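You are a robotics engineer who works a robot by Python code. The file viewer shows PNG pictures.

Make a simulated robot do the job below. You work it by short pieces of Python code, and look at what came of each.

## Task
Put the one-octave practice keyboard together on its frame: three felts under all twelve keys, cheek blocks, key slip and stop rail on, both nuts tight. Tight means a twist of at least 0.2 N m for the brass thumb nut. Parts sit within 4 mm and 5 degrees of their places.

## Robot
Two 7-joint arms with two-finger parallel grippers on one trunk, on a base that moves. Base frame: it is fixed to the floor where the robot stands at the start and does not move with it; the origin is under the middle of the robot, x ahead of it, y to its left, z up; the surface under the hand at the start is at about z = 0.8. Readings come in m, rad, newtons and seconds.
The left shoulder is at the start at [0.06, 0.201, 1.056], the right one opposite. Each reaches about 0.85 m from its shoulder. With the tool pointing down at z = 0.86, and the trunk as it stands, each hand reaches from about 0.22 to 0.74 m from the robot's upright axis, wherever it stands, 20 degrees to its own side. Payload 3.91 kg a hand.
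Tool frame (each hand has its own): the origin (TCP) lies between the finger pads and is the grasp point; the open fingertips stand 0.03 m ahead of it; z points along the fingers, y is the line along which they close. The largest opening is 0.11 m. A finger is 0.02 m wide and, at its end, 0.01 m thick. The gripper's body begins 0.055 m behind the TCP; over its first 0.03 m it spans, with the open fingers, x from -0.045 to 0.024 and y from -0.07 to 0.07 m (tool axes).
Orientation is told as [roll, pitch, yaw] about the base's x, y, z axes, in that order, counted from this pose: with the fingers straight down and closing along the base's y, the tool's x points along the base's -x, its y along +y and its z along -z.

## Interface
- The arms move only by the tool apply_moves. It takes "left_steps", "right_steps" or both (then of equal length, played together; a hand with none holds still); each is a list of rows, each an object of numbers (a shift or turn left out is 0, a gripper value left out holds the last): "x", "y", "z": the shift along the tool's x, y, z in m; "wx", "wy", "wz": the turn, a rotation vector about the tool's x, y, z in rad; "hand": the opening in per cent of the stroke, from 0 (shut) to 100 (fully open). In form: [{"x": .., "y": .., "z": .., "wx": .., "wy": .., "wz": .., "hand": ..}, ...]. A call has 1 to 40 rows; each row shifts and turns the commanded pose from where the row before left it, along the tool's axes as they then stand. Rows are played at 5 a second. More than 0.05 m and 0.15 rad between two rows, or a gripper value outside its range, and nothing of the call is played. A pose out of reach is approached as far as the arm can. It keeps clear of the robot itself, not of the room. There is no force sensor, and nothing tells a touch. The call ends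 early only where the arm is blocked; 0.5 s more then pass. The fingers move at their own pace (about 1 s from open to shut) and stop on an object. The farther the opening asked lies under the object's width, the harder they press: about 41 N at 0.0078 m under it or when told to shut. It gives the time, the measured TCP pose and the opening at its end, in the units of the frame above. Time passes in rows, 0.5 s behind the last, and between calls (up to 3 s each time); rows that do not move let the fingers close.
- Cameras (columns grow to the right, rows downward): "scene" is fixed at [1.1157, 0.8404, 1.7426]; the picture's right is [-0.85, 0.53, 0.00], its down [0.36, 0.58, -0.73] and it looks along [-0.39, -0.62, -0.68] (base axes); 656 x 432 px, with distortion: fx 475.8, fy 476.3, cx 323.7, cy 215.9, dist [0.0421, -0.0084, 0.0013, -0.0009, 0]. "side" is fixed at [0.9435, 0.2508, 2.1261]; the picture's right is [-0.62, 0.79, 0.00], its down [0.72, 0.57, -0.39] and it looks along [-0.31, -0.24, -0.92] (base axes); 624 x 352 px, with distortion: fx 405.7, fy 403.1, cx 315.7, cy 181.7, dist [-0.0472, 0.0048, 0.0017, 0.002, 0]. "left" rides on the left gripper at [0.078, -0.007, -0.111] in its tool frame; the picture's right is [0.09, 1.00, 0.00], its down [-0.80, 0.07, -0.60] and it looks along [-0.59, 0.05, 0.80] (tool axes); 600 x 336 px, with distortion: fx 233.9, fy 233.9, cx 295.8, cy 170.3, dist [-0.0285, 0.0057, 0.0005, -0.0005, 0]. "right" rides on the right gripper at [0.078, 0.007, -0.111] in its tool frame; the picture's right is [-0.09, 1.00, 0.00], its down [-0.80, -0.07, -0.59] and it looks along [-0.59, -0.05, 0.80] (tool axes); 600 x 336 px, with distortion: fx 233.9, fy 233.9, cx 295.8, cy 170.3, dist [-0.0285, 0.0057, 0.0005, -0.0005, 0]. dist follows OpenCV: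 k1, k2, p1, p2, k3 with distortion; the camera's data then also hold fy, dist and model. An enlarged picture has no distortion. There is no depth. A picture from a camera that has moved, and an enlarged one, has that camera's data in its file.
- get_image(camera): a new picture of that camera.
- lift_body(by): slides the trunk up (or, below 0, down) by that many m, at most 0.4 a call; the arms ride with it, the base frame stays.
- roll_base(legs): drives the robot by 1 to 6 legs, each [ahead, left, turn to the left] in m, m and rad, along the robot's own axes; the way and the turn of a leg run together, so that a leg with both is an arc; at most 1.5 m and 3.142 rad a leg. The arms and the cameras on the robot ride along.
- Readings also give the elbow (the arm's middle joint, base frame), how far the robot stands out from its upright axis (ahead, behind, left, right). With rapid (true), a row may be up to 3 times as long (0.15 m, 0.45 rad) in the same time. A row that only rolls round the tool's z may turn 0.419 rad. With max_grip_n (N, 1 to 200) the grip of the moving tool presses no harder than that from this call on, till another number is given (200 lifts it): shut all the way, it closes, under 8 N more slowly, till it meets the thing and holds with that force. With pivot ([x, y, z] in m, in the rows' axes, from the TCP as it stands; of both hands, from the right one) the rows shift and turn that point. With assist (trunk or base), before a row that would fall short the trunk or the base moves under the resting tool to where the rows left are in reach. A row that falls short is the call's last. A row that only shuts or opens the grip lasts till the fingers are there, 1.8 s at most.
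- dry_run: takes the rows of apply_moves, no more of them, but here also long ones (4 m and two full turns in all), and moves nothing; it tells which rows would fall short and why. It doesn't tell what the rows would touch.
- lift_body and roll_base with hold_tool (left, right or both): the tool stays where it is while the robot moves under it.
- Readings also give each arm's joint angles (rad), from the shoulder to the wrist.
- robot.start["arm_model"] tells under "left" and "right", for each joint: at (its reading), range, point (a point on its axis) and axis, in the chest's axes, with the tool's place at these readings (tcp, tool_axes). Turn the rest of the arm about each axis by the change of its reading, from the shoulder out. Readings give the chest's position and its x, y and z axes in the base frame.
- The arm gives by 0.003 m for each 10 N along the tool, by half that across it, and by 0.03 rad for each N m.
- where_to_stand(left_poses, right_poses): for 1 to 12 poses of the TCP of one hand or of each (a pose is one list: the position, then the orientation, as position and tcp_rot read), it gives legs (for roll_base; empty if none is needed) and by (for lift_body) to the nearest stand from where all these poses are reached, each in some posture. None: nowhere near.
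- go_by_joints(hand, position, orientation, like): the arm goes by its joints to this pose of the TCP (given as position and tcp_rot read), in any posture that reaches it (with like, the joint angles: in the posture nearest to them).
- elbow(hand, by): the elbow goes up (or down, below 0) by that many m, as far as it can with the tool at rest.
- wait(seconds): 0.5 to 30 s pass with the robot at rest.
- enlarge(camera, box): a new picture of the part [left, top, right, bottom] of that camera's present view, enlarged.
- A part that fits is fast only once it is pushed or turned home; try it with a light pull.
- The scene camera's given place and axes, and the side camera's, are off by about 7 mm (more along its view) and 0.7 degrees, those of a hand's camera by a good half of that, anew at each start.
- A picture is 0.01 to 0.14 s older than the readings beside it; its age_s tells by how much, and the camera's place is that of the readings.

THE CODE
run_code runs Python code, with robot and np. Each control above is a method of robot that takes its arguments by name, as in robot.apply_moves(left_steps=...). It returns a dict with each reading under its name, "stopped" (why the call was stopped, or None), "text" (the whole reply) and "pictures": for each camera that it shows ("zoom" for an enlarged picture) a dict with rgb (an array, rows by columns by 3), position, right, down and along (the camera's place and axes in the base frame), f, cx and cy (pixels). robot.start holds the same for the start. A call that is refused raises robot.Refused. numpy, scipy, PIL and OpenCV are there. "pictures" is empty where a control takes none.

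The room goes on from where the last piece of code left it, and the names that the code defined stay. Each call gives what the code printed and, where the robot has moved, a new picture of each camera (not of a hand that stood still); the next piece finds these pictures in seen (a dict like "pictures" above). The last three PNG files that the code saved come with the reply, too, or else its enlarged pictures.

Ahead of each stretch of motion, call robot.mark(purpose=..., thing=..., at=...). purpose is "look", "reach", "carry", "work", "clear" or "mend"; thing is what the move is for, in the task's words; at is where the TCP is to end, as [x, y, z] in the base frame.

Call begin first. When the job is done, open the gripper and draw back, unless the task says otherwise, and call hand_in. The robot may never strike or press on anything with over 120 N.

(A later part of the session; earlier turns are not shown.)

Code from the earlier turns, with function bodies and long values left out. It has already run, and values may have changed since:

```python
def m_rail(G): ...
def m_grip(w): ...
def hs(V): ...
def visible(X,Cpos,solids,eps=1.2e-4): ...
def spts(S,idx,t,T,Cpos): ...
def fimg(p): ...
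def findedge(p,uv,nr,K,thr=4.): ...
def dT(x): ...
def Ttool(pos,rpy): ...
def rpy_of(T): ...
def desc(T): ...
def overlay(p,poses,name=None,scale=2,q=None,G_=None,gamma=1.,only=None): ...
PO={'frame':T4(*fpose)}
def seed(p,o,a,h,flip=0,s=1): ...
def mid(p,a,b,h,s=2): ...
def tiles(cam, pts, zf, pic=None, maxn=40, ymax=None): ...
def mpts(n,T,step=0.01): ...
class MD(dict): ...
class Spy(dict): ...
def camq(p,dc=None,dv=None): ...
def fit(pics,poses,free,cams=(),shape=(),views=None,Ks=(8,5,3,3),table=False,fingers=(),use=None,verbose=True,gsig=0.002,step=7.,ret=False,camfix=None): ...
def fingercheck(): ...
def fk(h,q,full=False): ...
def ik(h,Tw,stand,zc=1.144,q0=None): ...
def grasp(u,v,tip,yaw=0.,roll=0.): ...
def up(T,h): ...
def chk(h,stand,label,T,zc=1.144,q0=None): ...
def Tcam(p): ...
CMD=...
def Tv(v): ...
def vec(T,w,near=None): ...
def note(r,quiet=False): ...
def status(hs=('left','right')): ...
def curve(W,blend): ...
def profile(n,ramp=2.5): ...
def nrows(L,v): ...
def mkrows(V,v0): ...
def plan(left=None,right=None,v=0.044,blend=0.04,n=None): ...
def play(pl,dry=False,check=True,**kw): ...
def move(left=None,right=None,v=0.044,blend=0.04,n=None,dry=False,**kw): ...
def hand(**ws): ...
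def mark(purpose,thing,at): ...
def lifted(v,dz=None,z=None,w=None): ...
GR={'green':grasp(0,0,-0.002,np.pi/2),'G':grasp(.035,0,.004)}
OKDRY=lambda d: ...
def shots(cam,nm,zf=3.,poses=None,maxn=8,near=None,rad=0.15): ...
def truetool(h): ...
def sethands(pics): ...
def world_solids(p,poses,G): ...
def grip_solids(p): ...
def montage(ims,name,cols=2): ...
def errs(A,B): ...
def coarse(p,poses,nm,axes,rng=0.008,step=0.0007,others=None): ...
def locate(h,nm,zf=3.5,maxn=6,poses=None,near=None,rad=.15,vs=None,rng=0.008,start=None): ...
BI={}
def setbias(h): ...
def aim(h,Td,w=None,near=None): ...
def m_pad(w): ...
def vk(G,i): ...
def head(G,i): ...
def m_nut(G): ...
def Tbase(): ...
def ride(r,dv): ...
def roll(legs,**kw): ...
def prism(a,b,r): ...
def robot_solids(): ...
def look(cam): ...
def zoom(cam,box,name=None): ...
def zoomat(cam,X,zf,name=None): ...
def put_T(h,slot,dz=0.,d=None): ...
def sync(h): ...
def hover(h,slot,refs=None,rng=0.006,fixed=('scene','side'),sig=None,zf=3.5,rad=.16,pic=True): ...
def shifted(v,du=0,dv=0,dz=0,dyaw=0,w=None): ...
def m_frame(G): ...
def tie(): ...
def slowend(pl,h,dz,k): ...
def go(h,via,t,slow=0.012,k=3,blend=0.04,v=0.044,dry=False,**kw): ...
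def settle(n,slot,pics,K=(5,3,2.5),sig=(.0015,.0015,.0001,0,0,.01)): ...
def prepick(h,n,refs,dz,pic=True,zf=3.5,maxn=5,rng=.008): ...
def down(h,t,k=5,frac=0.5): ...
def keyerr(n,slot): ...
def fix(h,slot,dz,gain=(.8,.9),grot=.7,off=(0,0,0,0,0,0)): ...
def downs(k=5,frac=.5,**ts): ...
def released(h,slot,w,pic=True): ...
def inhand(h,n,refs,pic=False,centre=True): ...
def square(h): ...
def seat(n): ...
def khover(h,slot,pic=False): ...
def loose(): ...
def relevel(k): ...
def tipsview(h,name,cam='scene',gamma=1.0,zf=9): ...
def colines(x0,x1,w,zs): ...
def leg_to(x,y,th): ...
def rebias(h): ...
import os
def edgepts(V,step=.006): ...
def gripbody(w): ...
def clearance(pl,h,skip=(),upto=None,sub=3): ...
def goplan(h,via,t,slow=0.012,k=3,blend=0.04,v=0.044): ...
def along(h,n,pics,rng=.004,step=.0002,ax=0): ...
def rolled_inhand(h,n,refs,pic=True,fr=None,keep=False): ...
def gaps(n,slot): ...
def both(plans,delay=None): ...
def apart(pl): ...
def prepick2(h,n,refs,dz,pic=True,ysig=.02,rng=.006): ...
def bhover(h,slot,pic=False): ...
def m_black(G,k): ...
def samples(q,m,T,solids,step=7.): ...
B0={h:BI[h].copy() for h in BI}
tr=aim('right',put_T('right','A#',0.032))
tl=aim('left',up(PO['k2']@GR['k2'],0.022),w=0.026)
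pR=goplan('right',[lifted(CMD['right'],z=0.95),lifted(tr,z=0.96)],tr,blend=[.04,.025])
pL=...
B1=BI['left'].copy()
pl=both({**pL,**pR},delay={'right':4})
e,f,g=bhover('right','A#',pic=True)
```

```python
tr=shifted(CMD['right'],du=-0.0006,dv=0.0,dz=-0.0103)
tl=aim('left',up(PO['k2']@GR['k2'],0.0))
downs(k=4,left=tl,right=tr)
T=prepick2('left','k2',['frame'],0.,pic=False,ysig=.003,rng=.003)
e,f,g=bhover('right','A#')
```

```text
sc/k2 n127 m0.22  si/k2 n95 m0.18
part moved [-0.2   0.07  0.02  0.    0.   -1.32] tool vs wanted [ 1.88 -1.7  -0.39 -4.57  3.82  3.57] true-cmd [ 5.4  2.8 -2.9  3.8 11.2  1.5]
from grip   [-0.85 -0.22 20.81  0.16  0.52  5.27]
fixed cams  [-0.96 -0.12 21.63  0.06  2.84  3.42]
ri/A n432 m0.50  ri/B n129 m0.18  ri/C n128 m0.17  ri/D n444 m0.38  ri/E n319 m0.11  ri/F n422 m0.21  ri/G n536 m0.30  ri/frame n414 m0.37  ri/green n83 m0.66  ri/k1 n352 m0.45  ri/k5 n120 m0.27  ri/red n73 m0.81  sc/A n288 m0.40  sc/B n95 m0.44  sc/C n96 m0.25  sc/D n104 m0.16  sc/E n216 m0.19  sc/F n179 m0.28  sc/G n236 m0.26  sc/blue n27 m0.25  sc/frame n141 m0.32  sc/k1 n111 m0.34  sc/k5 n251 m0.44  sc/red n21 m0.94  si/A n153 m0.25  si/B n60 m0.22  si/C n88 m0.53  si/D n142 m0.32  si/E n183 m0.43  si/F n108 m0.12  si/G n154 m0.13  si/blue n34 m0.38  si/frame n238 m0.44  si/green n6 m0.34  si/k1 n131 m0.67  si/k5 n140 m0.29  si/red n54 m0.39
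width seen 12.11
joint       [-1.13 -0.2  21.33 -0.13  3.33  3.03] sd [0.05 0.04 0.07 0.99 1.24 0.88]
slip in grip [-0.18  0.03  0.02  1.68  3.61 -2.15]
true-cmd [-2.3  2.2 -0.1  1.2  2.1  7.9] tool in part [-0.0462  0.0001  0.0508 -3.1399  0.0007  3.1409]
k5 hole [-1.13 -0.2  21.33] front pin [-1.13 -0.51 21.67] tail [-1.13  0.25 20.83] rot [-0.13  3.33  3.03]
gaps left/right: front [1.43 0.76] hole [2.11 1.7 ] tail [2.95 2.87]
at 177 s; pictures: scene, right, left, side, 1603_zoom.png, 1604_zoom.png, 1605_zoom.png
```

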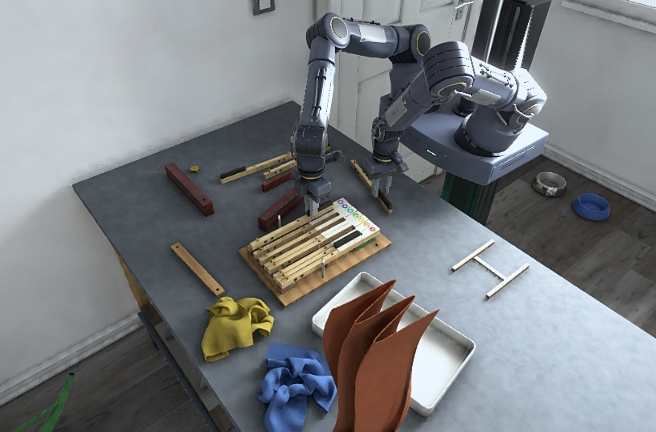

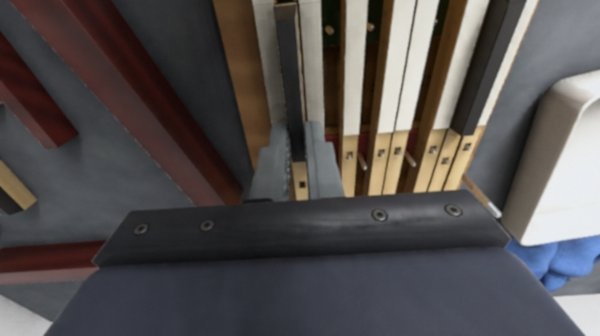

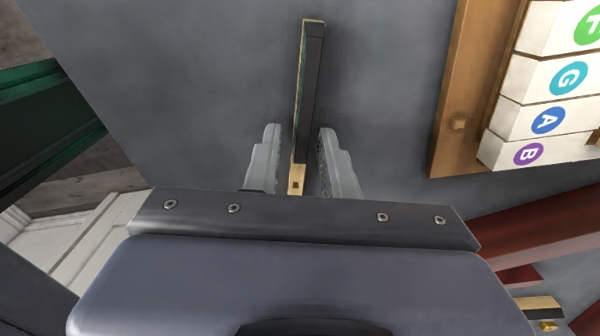

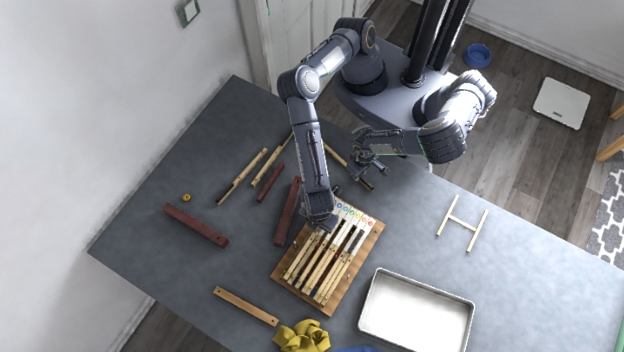

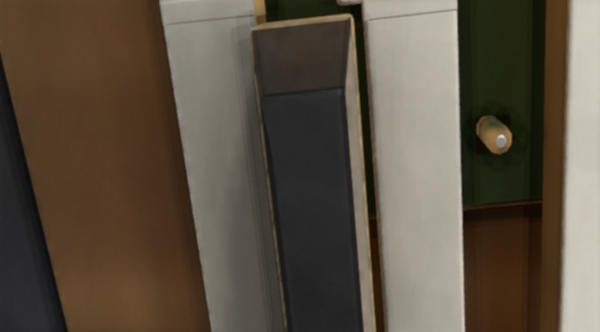

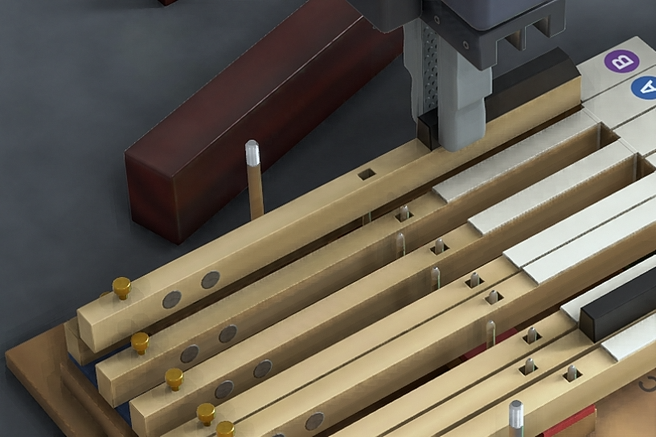

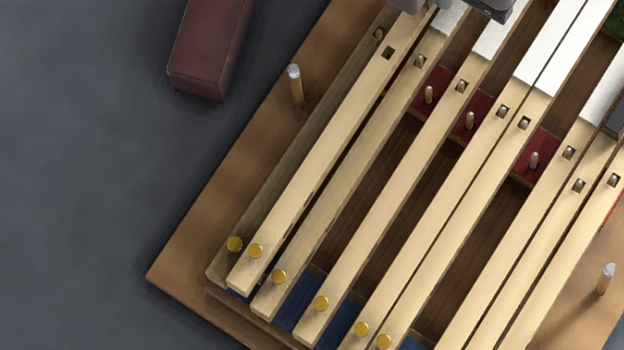

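```python
tr=shifted(CMD['right'],du=0.0006,dv=0.0002,dz=-0.012)
a=np.array(tr); a[2]=CMD['right'][2]-0.002
pl=plan(right=[a,tr],n=5,blend=.002); pl['left']=np.repeat(lifted(CMD['left'],0,w=0.)[None],5,0)
play(pl); status()
e,f,g=bhover('right','A#')
if abs(e[2]-9.3)<2 and abs(f[1])<1.1 and abs(f[0])<1.7 and abs(e[4])<16:
    tr=shifted(CMD['right'],du=-0.0003*np.sign(f[0])*(abs(f[0])>.8),dv=-f[1]*0.0004,dz=-(e[2]-0.3)*1e-3); move(right=[tr],n=3)
    e,f,g=bhover('right','A#')
rolled_inhand('left','k2',['frame'],keep=True,fr=[.001,.001,.0003,.003,.003,.02]); square('left')
tipsview('right','a.png')
```

```text
left at [ 0.3856  0.0071  0.8503  0.003   0.001  -1.726   0.0098] minus cmd (mm,mrad) [ 6.8  2.1 -3.1  2.3  8.4  2.4] q [-0.185, 1.11, 0.349, 2.058, -1.389, 0.653, -0.051] elbow [0.3999, 0.195, 1.3048]
right at [ 0.6372  0.0196  0.8904 -0.001   0.001   0.098   0.01  ] minus cmd (mm,mrad) [0.3 0.6 0.8 2.  0.5 8.4] q [-0.152, 1.307, 0.379, 1.061, -0.822, 1.082, 0.763] elbow [0.4564, -0.188, 1.2477]
t 177.8 chest [0.062, -0.0328, 1.146] base [0.059, -0.0334, 0.081]
from grip   [-0.05 -0.34 10.    0.22  4.22  3.53]
fixed cams  [-0.18 -0.15 10.47  0.12  4.25  3.84]
ri/A n389 m0.50  ri/B n241 m0.31  ri/C n87 m0.16  ri/D n302 m0.53  ri/E n244 m0.11  ri/F n309 m0.22  ri/G n600 m0.30  ri/frame n354 m0.47  ri/green n81 m0.55  ri/k1 n217 m1.19  ri/k5 n125 m0.27  ri/red n54 m0.54  sc/A n252 m0.42  sc/B n83 m0.36  sc/C n75 m0.13  sc/D n108 m0.12  sc/E n203 m0.16  sc/F n163 m0.24  sc/G n204 m0.23  sc/blue n38 m0.27  sc/frame n219 m0.31  sc/k1 n86 m0.25  sc/k5 n163 m0.32  sc/red n17 m0.92  si/A n152 m0.35  si/B n95 m0.40  si/C n90 m0.39  si/D n145 m0.18  si/E n168 m0.34  si/F n94 m0.10  si/G n160 m0.16  si/blue n32 m0.30  si/frame n243 m0.40  si/green n5 m0.40  si/k1 n133 m0.57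  si/k5 n142 m0.34  si/red n52 m0.43
width seen 12.20
joint       [-0.29 -0.24 10.35  0.07  5.33  3.81] sd [0.04 0.05 0.07 0.99 1.18 0.93]
slip in grip [-0.19  0.1   0.12  1.03  1.4   0.59]
true-cmd [-1.8  1.9  0.9  2.   2.7  8.1] tool in part [-0.0461  0.0001  0.0506 -3.1406  0.0021  3.1403]
k5 hole [-0.29 -0.24 10.35] front pin [-0.29 -0.63 10.9 ] tail [-0.29  0.33  9.55] rot [0.07 5.33 3.81]
gaps left/right: front [1.5 0.7] hole [2.19 1.51] tail [3.05 2.52]
from grip   [-1.22 -0.14  0.57 -0.21  5.25  4.19]
fixed cams  [-1.14 -0.2   0.66 -0.2   3.56  3.41]
ri/A n310 m0.63  ri/B n287 m0.25  ri/C n100 m0.20  ri/D n344 m0.45  ri/E n378 m0.17  ri/F n594 m0.26  ri/G n608 m0.34  ri/frame n408 m0.46  ri/green n60 m0.59  ri/k1 n265 m0.38  ri/k5 n158 m0.34  ri/red n82 m1.01  sc/A n228 m0.24  sc/B n146 m0.16  sc/C n88 m0.19  sc/D n112 m0.14  sc/E n215 m0.22  sc/F n168 m0.25  sc/G n206 m0.15  sc/blue n41 m0.55  sc/frame n226 m0.33  sc/k1 n93 m0.15  sc/k5 n153 m0.15  sc/red n15 m0.82  si/A n148 m0.31  si/B n98 m0.10  si/C n90 m0.40  si/D n145 m0.11  si/E n167 m0.28  si/F n92 m0.09  si/G n157 m0.14  si/blue n36 m0.45  si/frame n244 m0.44  si/green n5 m0.35  si/k1 n133 m0.43  si/k5 n133 m0.09  si/red n51 m0.41
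width seen 12.02
joint       [-1.31 -0.16  0.67 -0.22  5.1   2.38] sd [0.04 0.04 0.07 0.99 1.15 0.91]
slip in grip [-0.01  0.01  0.01  0.27 -0.4  -1.44]
true-cmd [-2.8  1.7  1.2  2.5  2.9  8.1] tool in part [-0.0461 -0.      0.0506 -3.1413  0.0017 -3.1415]
k5 hole [-1.31 -0.16  0.67] front pin [-1.3  -0.4   1.19] tail [-1.31  0.2  -0.1 ] rot [-0.22  5.1   2.38]
gaps left/right: front [1.48 0.95] hole [2.18 1.63] tail [3.05 2.47]
along 0.0010000000000000026
le/frame n196 m0.24  le/k2 n55 m0.88  sc/k2 n136 m0.29  si/k2 n102 m0.11
left k2 grip 0.0098 tool vs planned grasp [ 1.57  0.45 -0.55  1.35 -0.3   3.72] true-cmd [ 5.6  2.1 -2.8  1.6  9.9  3.1] part [ 0.3772 -0.0387  0.7994  0.0037  0.0028 -1.7216]
at 179 s; pictures: scene, right, left, side, c.png, a.png
```

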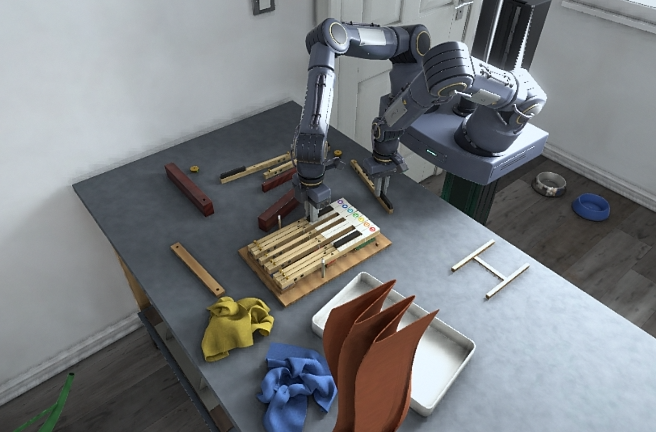

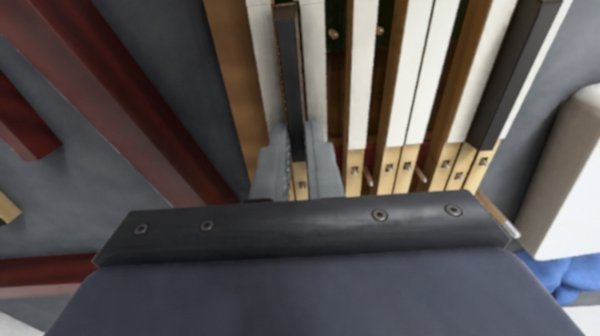

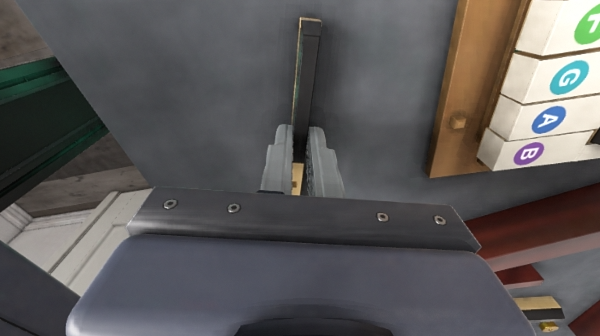

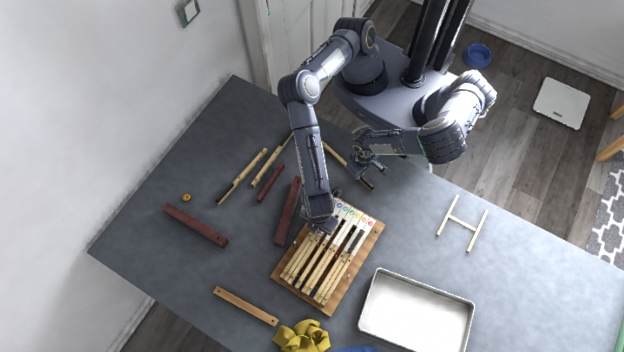

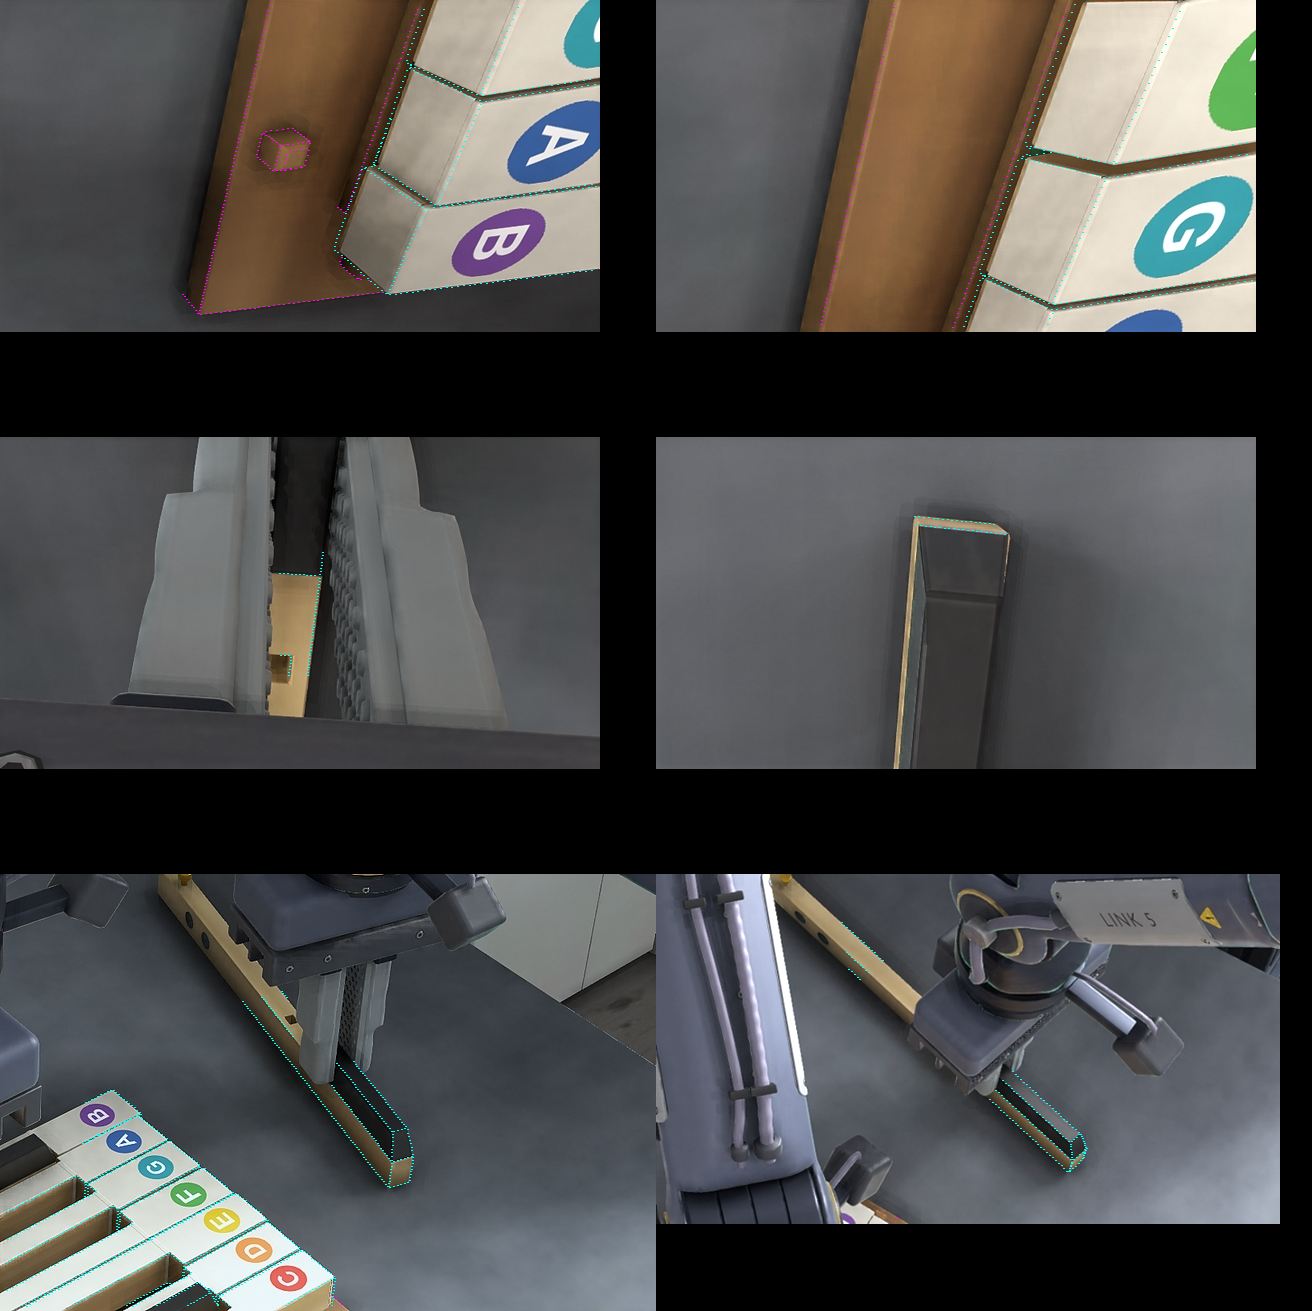

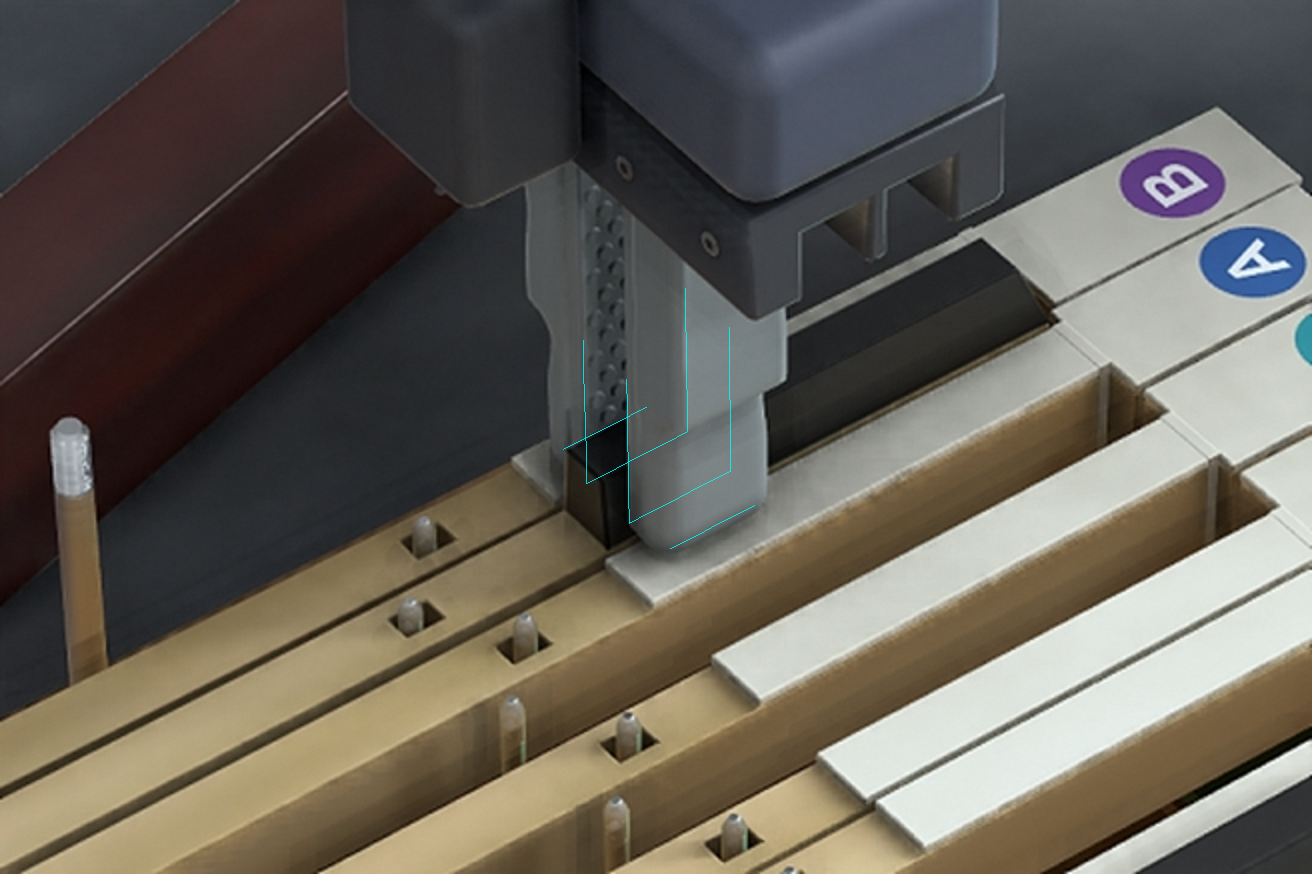

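```python
released('right','A#',0.016); gaps('k5','A#')
B0={h:BI[h].copy() for h in BI}
BI['left']=np.array([4.3,3.3,-1.3,5,-2,6.5])*1e-3; BI['right']=np.array([0.5,0.5,-0.6,2,0,3])*1e-3
tl=aim('left',put_T('left','D#',0.032)); tr=aim('right',up(PO['k3']@GR['k3'],0.022),w=0.026)
pL=goplan('left',[lifted(CMD['left'],z=0.95),lifted(tl,z=0.96)],tl,blend=[.04,.025])
pR=goplan('right',[lifted(CMD['right'],z=0.90),lifted(CMD['right'],z=0.93),lifted(tr,z=0.925)],tr,blend=[.01,.025,.04],slow=.008,k=2)
for dl in (0,2,4):
    pl=both({**pL,**pR},delay={'left':dl}); apart(pl)
clearance(pl,'left')
B1=BI['right'].copy(); BI['right']=B0['right']; clearance(pl,'right'); BI['right']=B1; d=play(pl,dry=True); print(len(pL['left']),len(pR['right']))
```

```text
ri/A n379 m0.35  ri/B n158 m0.26  ri/C n67 m0.23  ri/D n353 m0.43  ri/E n266 m0.19  ri/F n302 m0.26  ri/G n270 m0.31  ri/frame n204 m0.44  ri/green n48 m0.43  ri/k1 n194 m0.63  ri/red n38 m0.49
right view [-1.3   1.95  0.33  0.57  2.59  4.55] sd [0.07 0.06 0.09 0.91 1.06 0.4 ] true-cmd [-2.36  2.26  1.12  4.24  4.88  7.83]
ri/k5 n158 m0.28  sc/k5 n154 m0.28  si/k5 n126 m0.16
k5 hole [-1.14 -0.07  0.14] front pin [-1.14 -0.12  0.14] tail [-1.14 -0.    0.13] rot [0.26 0.05 0.48]
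gaps left/right: front [1.16 1.24] hole [2.02 1.66] tail [3.09 2.18]
hands apart, least 0.007 at row 6
hands apart, least 0.021 at row 7
hands apart, least 0.040 at row 4
25 rows; gaps: part-table 0.9 @0.0; part-D 6.7 @25.0; part-E 6.9 @25.0; part-frame 9.6 @25.0; part-F 15.5 @24.3; part-k1 15.7 @25.0; part-C 21.0 @25.0; hand-k1 21.3 @25.0; hand-table 22.4 @0.0
25 rows; gaps: hand-A 1.9 @0.0; hand-B 1.9 @0.0; hand-k5 2.4 @0.0; hand-k3 12.8 @14.0; hand-G 16.0 @0.3; hand-frame 21.0 @0.0; hand-red 22.3 @0.0
25 rows; every row is in reach
21 14
at 180 s; pictures: scene, right, side, c.png
```

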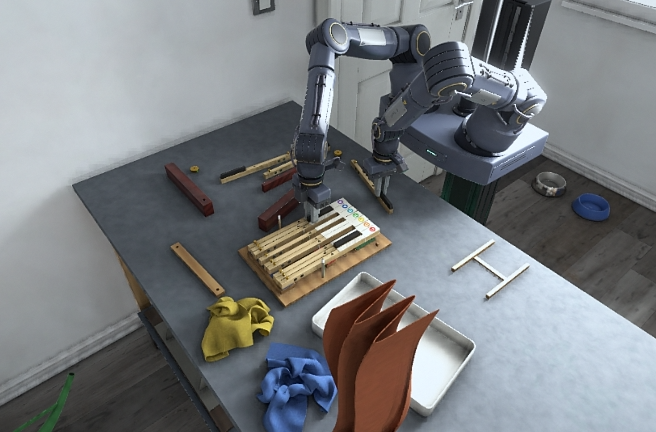

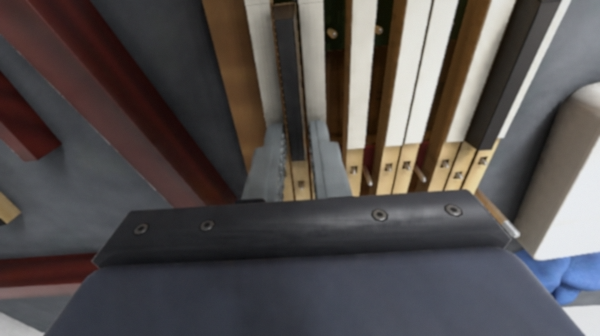

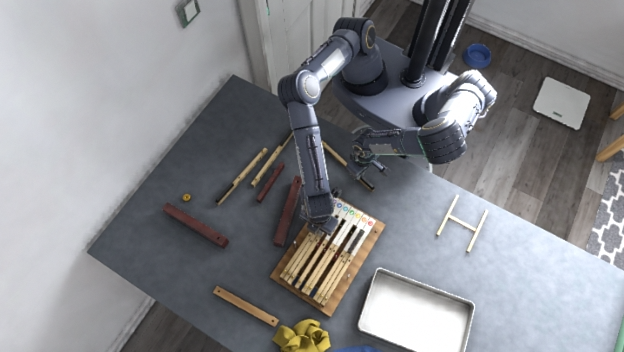

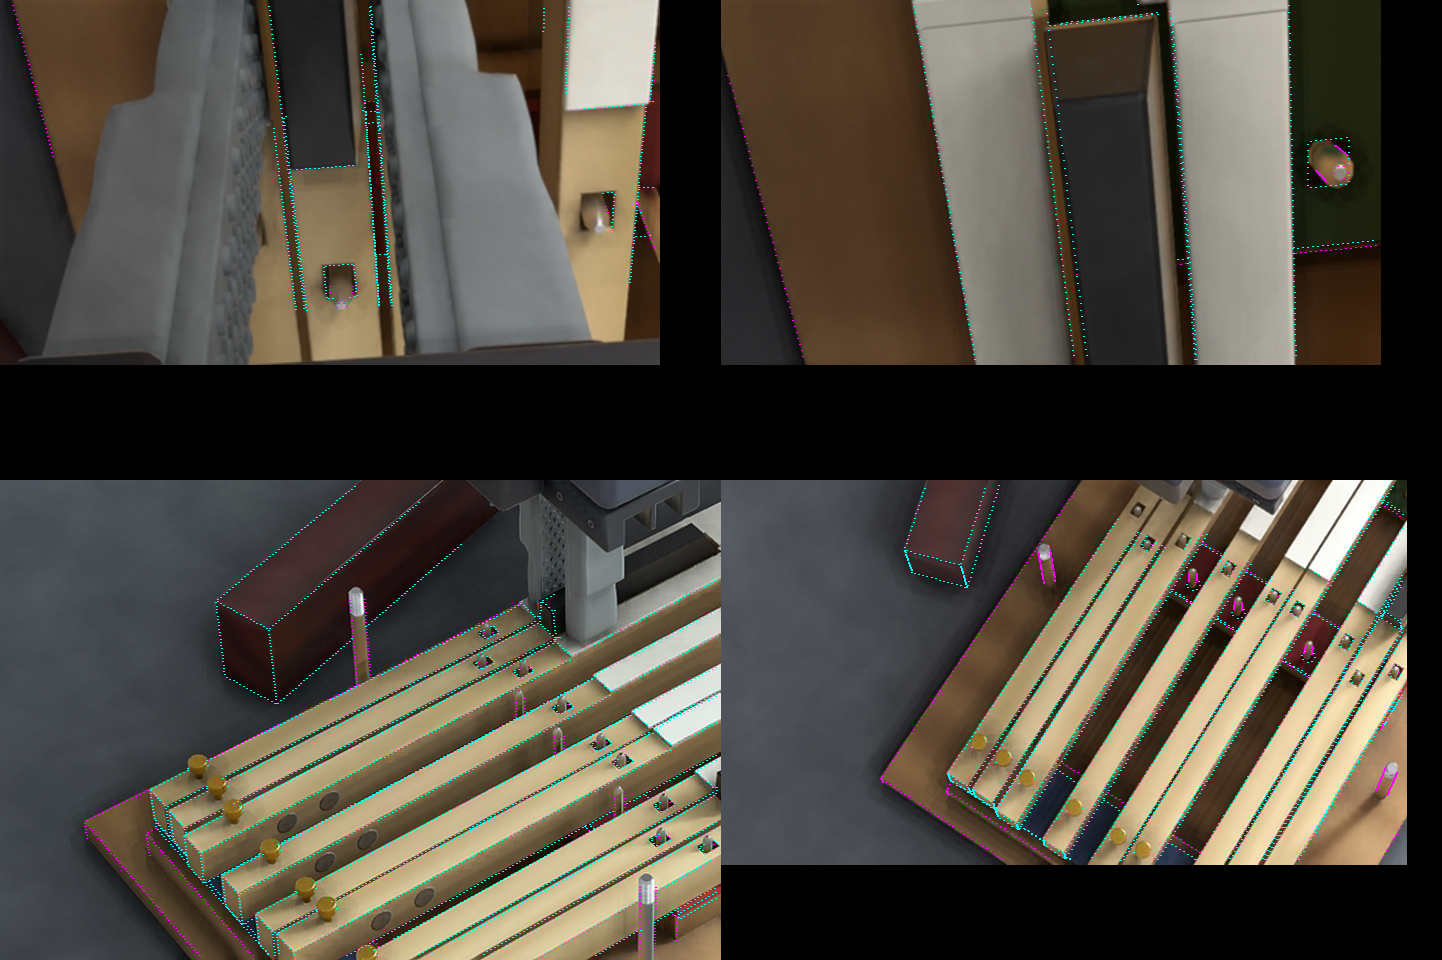

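```python
v=lifted(CMD['right'],z=0.93); v[:2]=[0.615,-0.14]
pR=goplan('right',[lifted(CMD['right'],z=0.90),lifted(CMD['right'],z=0.93),v,lifted(tr,z=0.925)],tr,blend=[.01,.025,.08,.04],slow=.008,k=2)
pl=both({**pL,**pR},delay={'left':5}); apart(pl)
BI['right']=B0['right']; clearance(pl,'right'); BI['right']=B1
mark('carry','black key D sharp',aim('left',put_T('left','D#',0)))
play(pl); status()
T=prepick2('right','k3',['k4','slip','nut1'],0.022,ysig=.01); os.replace('a.png','c.png')
e,f,g=bhover('left','D#',pic=True)
```

```text
hands apart, least 0.062 at row 9
26 rows; gaps: hand-A 1.9 @0.0; hand-B 1.9 @0.0; hand-k5 2.4 @0.0; hand-k3 12.8 @15.0; hand-G 16.0 @0.3; hand-frame 21.0 @0.0; hand-red 22.3 @0.0
left at [0.6273 0.1137 0.9138 0.     0.     0.09   0.0098] minus cmd (mm,mrad) [ 6.   1.2  0.2  5.  -1.7  5. ] q [-0.038, 1.091, 0.216, 1.26, -0.672, 0.969, 0.593] elbow [0.3999, 0.2382, 1.297]
right at [ 0.4482 -0.2905  0.874  -0.004  -0.002   0.116   0.026 ] minus cmd (mm,mrad) [ 0.1 -1.1  1.4 -2.  -2.   5.2] q [0.476, 0.702, 0.185, 2.101, -1.148, 0.496, 0.688] elbow [0.3415, -0.3961, 1.3523]
t 185.2 chest [0.0618, -0.0345, 1.1456] base [0.059, -0.0334, 0.081]
sc/k3 n147 m0.24  si/k3 n171 m0.12
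part moved [0.21 0.14 0.   0.   0.   0.55] tool vs wanted [ 1.42 -0.57 -0.81  3.33 -1.18  0.68] true-cmd [-0.6 -0.1  0.2 -1.3 -1.2  2.9]
from grip   [ 0.53 -1.34 32.55 -1.17  1.99 -2.66]
fixed cams  [ 0.77 -1.28 32.38 -1.27 -3.63 -2.57]
le/A n579 m0.39  le/B n167 m0.20  le/C n331 m0.45  le/D n311 m0.22  le/E n277 m0.13  le/F n546 m0.32  le/G n803 m0.20  le/frame n477 m0.20  le/green n63 m0.66  le/k1 n368 m1.04  le/k2 n98 m0.38  le/k5 n407 m0.64  le/red n117 m0.71  sc/A n194 m0.31  sc/B n116 m0.09  sc/C n271 m0.38  sc/D n200 m0.15  sc/E n130 m0.41  sc/F n87 m0.61  sc/G n188 m0.16  sc/blue n42 m0.47  sc/frame n262 m0.26  sc/green n27 m0.31  sc/k1 n242 m0.35  sc/k2 n239 m0.32  sc/k5 n137 m0.34  sc/red n24 m0.85  si/A n126 m0.35  si/B n83 m0.30  si/C n146 m0.33  si/D n159 m0.38  si/E n64 m0.14  si/F n105 m0.35  si/G n140 m0.20  si/blue n59 m0.84  si/frame n230 m0.36  si/k1 n161 m0.47  si/k2 n150 m0.24  si/k5 n117 m0.39  si/red n40 m0.36
width seen 12.07
joint       [ 0.46 -1.14 32.62 -1.31  2.41 -5.7 ] sd [0.05 0.05 0.07 0.99 1.24 0.87]
slip in grip [-0.14  0.28  0.02 -0.94 -0.37 -3.32]
true-cmd [ 5.2  2.1 -0.6  4.6  0.8  4.1] tool in part [-0.0464 -0.0001  0.051   3.1407 -0.0001  3.1412]
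k2 hole [ 0.46 -1.14 32.62] front pin [ 0.46 -0.56 32.87] tail [ 0.45 -2.   32.26] rot [-1.31  2.41 -5.7 ]
gaps left/right: front [2.92 1.66] hole [3.65 1.23] tail [4.55 0.7 ]
at 185 s; pictures: scene, right, left, side, c.png, a.png, b.png
```

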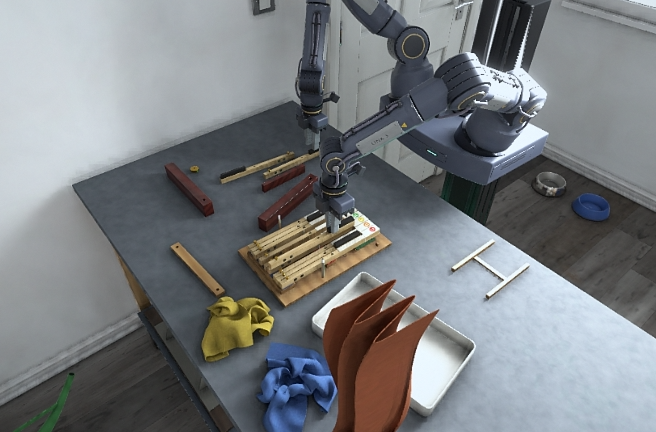

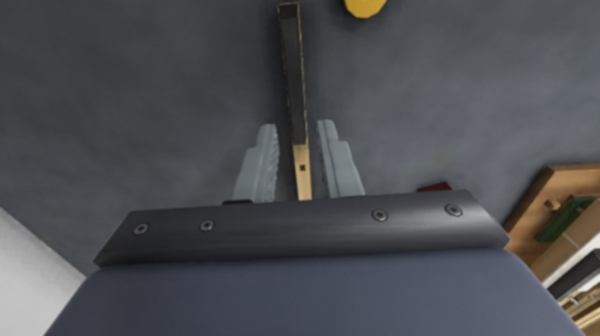

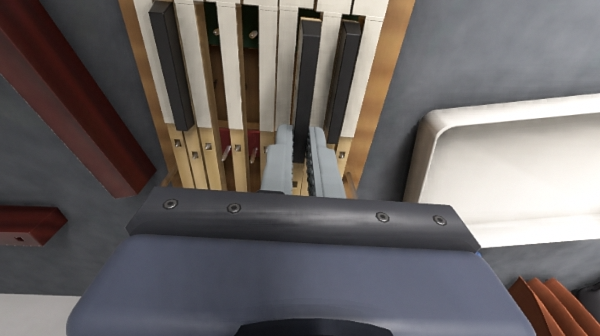

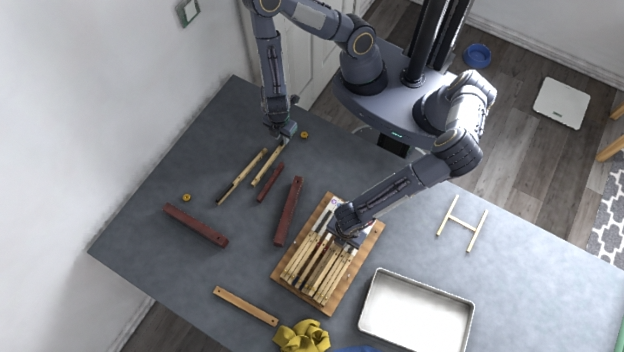

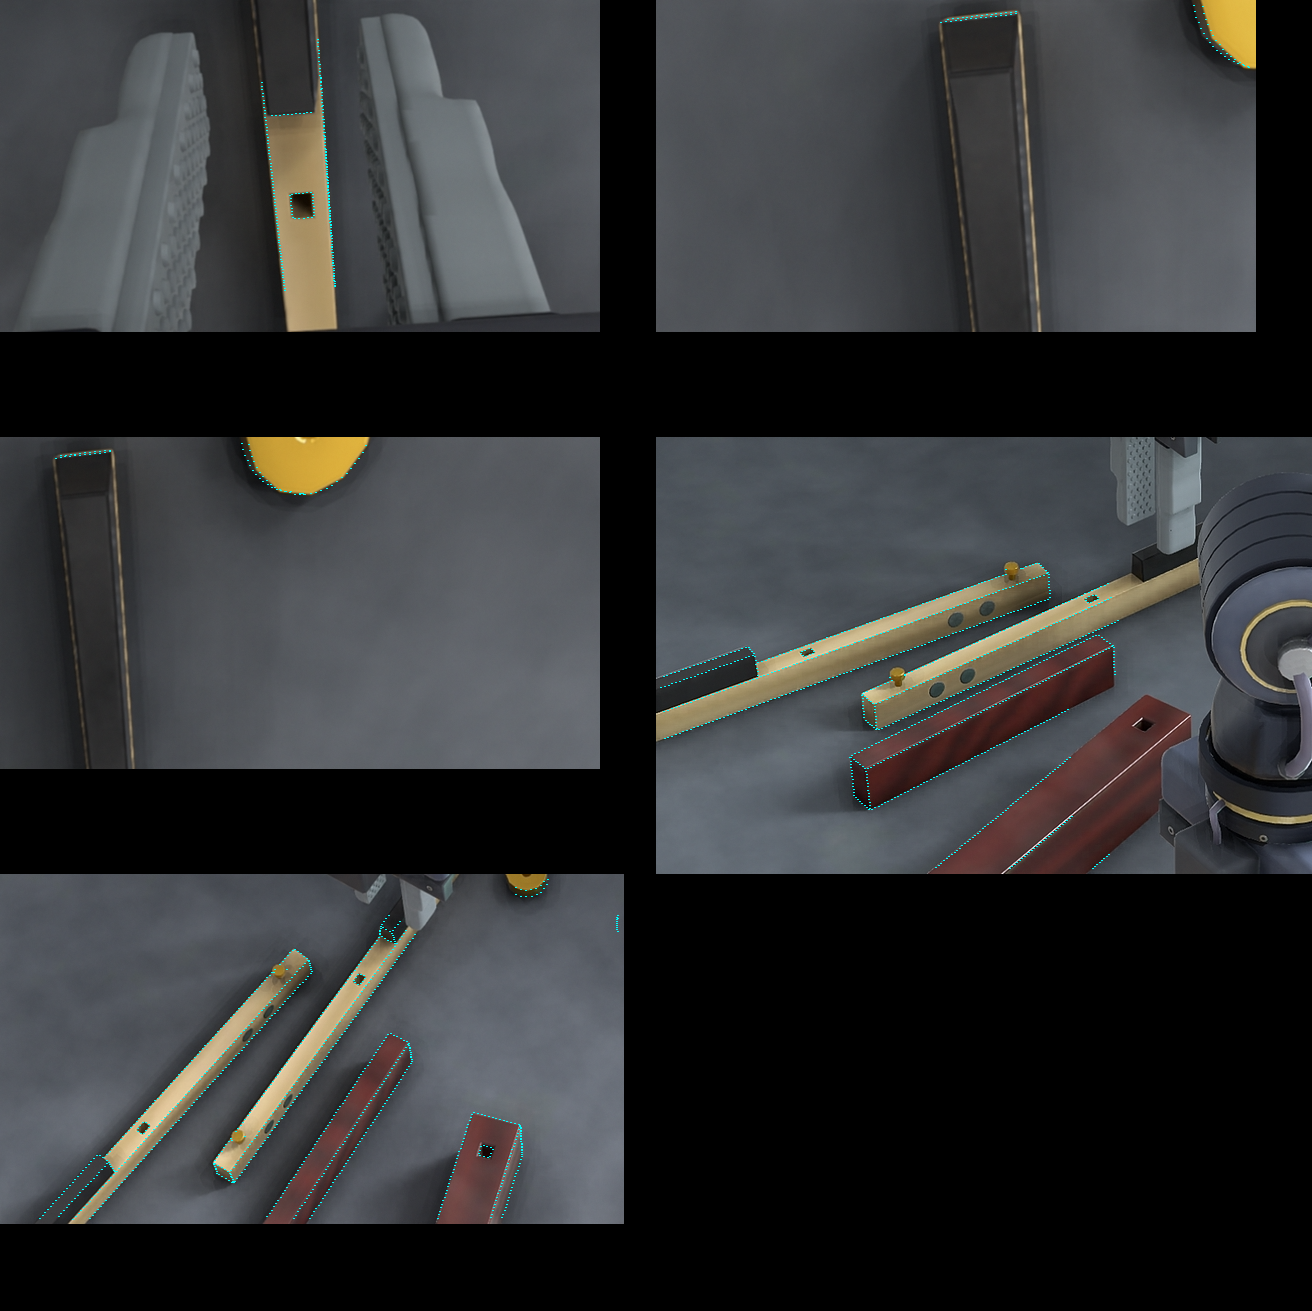

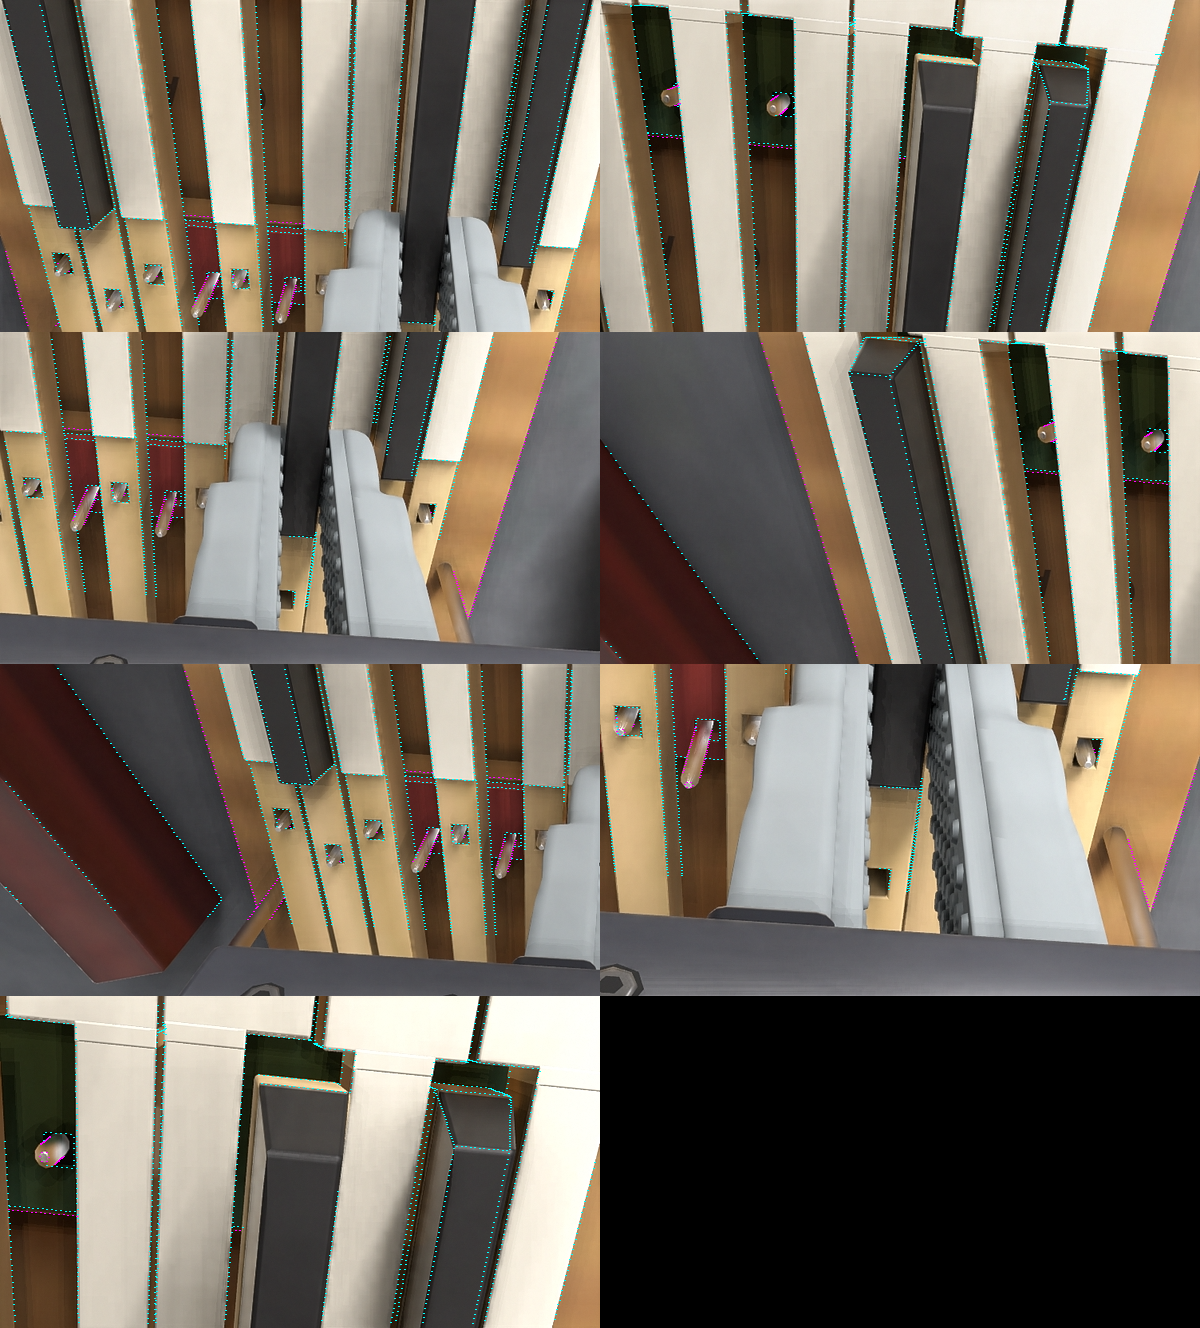

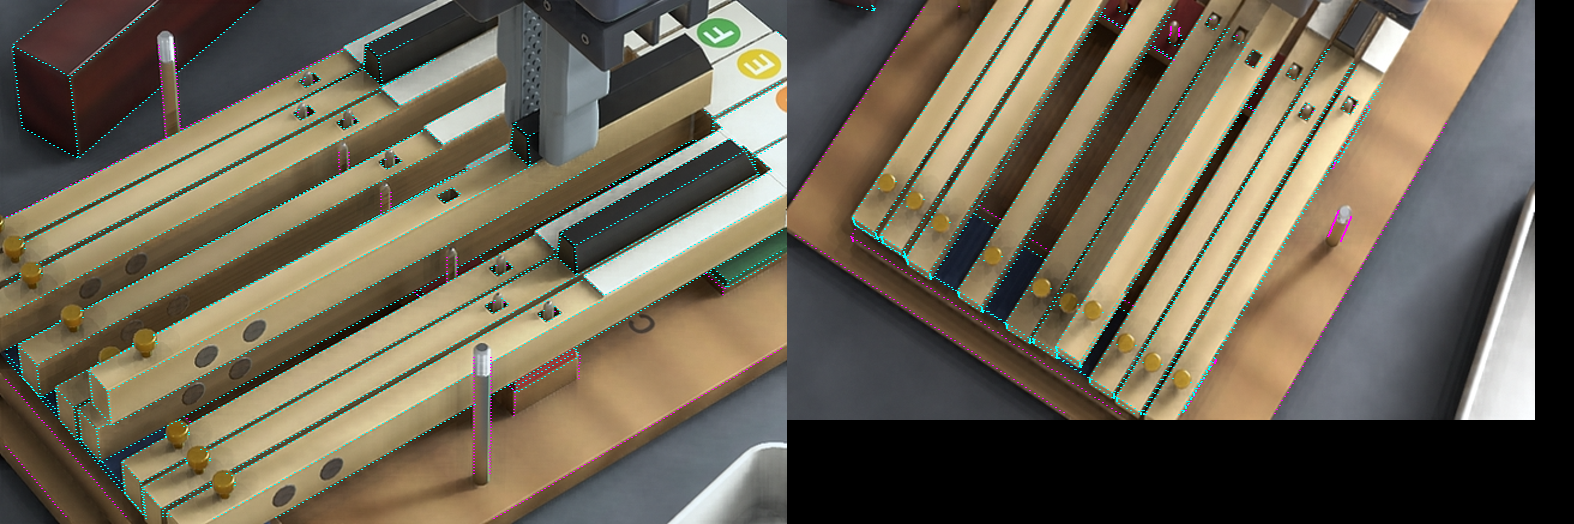

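```python
tl=shifted(CMD['left'],du=-0.0002,dv=0.0004,dz=-0.0088,dyaw=0.002)
tr=aim('right',up(PO['k3']@GR['k3'],-0.0003))
downs(k=4,left=tl,right=tr)
T=prepick2('right','k3',['k4','slip','nut1'],0.,pic=False,ysig=.003,rng=.003)
e,f,g=bhover('left','D#')
```

```text
sc/k3 n146 m0.22  si/k3 n150 m0.08
part moved [-0.01  0.03  0.01  0.    0.   -0.42] tool vs wanted [-0.46 -0.77  0.18  0.46  0.3  -0.1 ] true-cmd [-0.1 -0.8  0.3 -1.8 -0.9  2.6]
from grip   [ 0.94  0.29 22.98 -0.72  2.61 -6.18]
fixed cams  [ 1.3   0.26 22.97 -0.77 -2.26 -4.09]
le/A n450 m0.35  le/B n157 m0.28  le/C n322 m0.52  le/D n233 m0.17  le/E n416 m0.25  le/F n592 m0.23  le/G n624 m0.18  le/frame n422 m0.19  le/green n61 m0.36  le/k1 n394 m1.13  le/k2 n105 m0.41  le/k5 n374 m0.65  le/red n97 m0.62  sc/A n189 m0.34  sc/B n111 m0.11  sc/C n292 m0.36  sc/D n193 m0.25  sc/E n119 m0.37  sc/F n98 m0.15  sc/G n184 m0.18  sc/blue n52 m0.52  sc/frame n285 m0.30  sc/green n27 m0.27  sc/k1 n251 m0.36  sc/k2 n237 m0.21  sc/k5 n133 m0.37  sc/red n25 m0.84  si/A n123 m0.37  si/B n83 m0.30  si/C n152 m0.34  si/D n145 m0.30  si/E n103 m0.27  si/F n103 m0.35  si/G n138 m0.17  si/blue n62 m0.78  si/frame n224 m0.34  si/k1 n158 m0.44  si/k2 n150 m0.31  si/k5 n114 m0.39  si/red n34 m0.33
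width seen 11.99
joint       [ 1.08  0.27 22.98 -0.78  1.39 -5.66] sd [0.05 0.05 0.07 0.99 1.34 0.86]
slip in grip [ 0.14  0.02 -0.11 -0.49 -0.64  0.38]
true-cmd [ 5.7  3.1 -1.3  4.7  0.4  1.8] tool in part [-0.0465 -0.0001  0.0512  3.1411 -0.0007  3.1408]
k2 hole [ 1.08  0.27 22.98] front pin [ 1.08  0.85 23.13] tail [ 1.07 -0.58 22.78] rot [-0.78  1.39 -5.66]
gaps left/right: front [1.52 3.05] hole [2.2 2.6] tail [3.06 2.04]
at 186 s; pictures: scene, right, left, side, 1695_zoom.png, 1696_zoom.png, 1697_zoom.png
```

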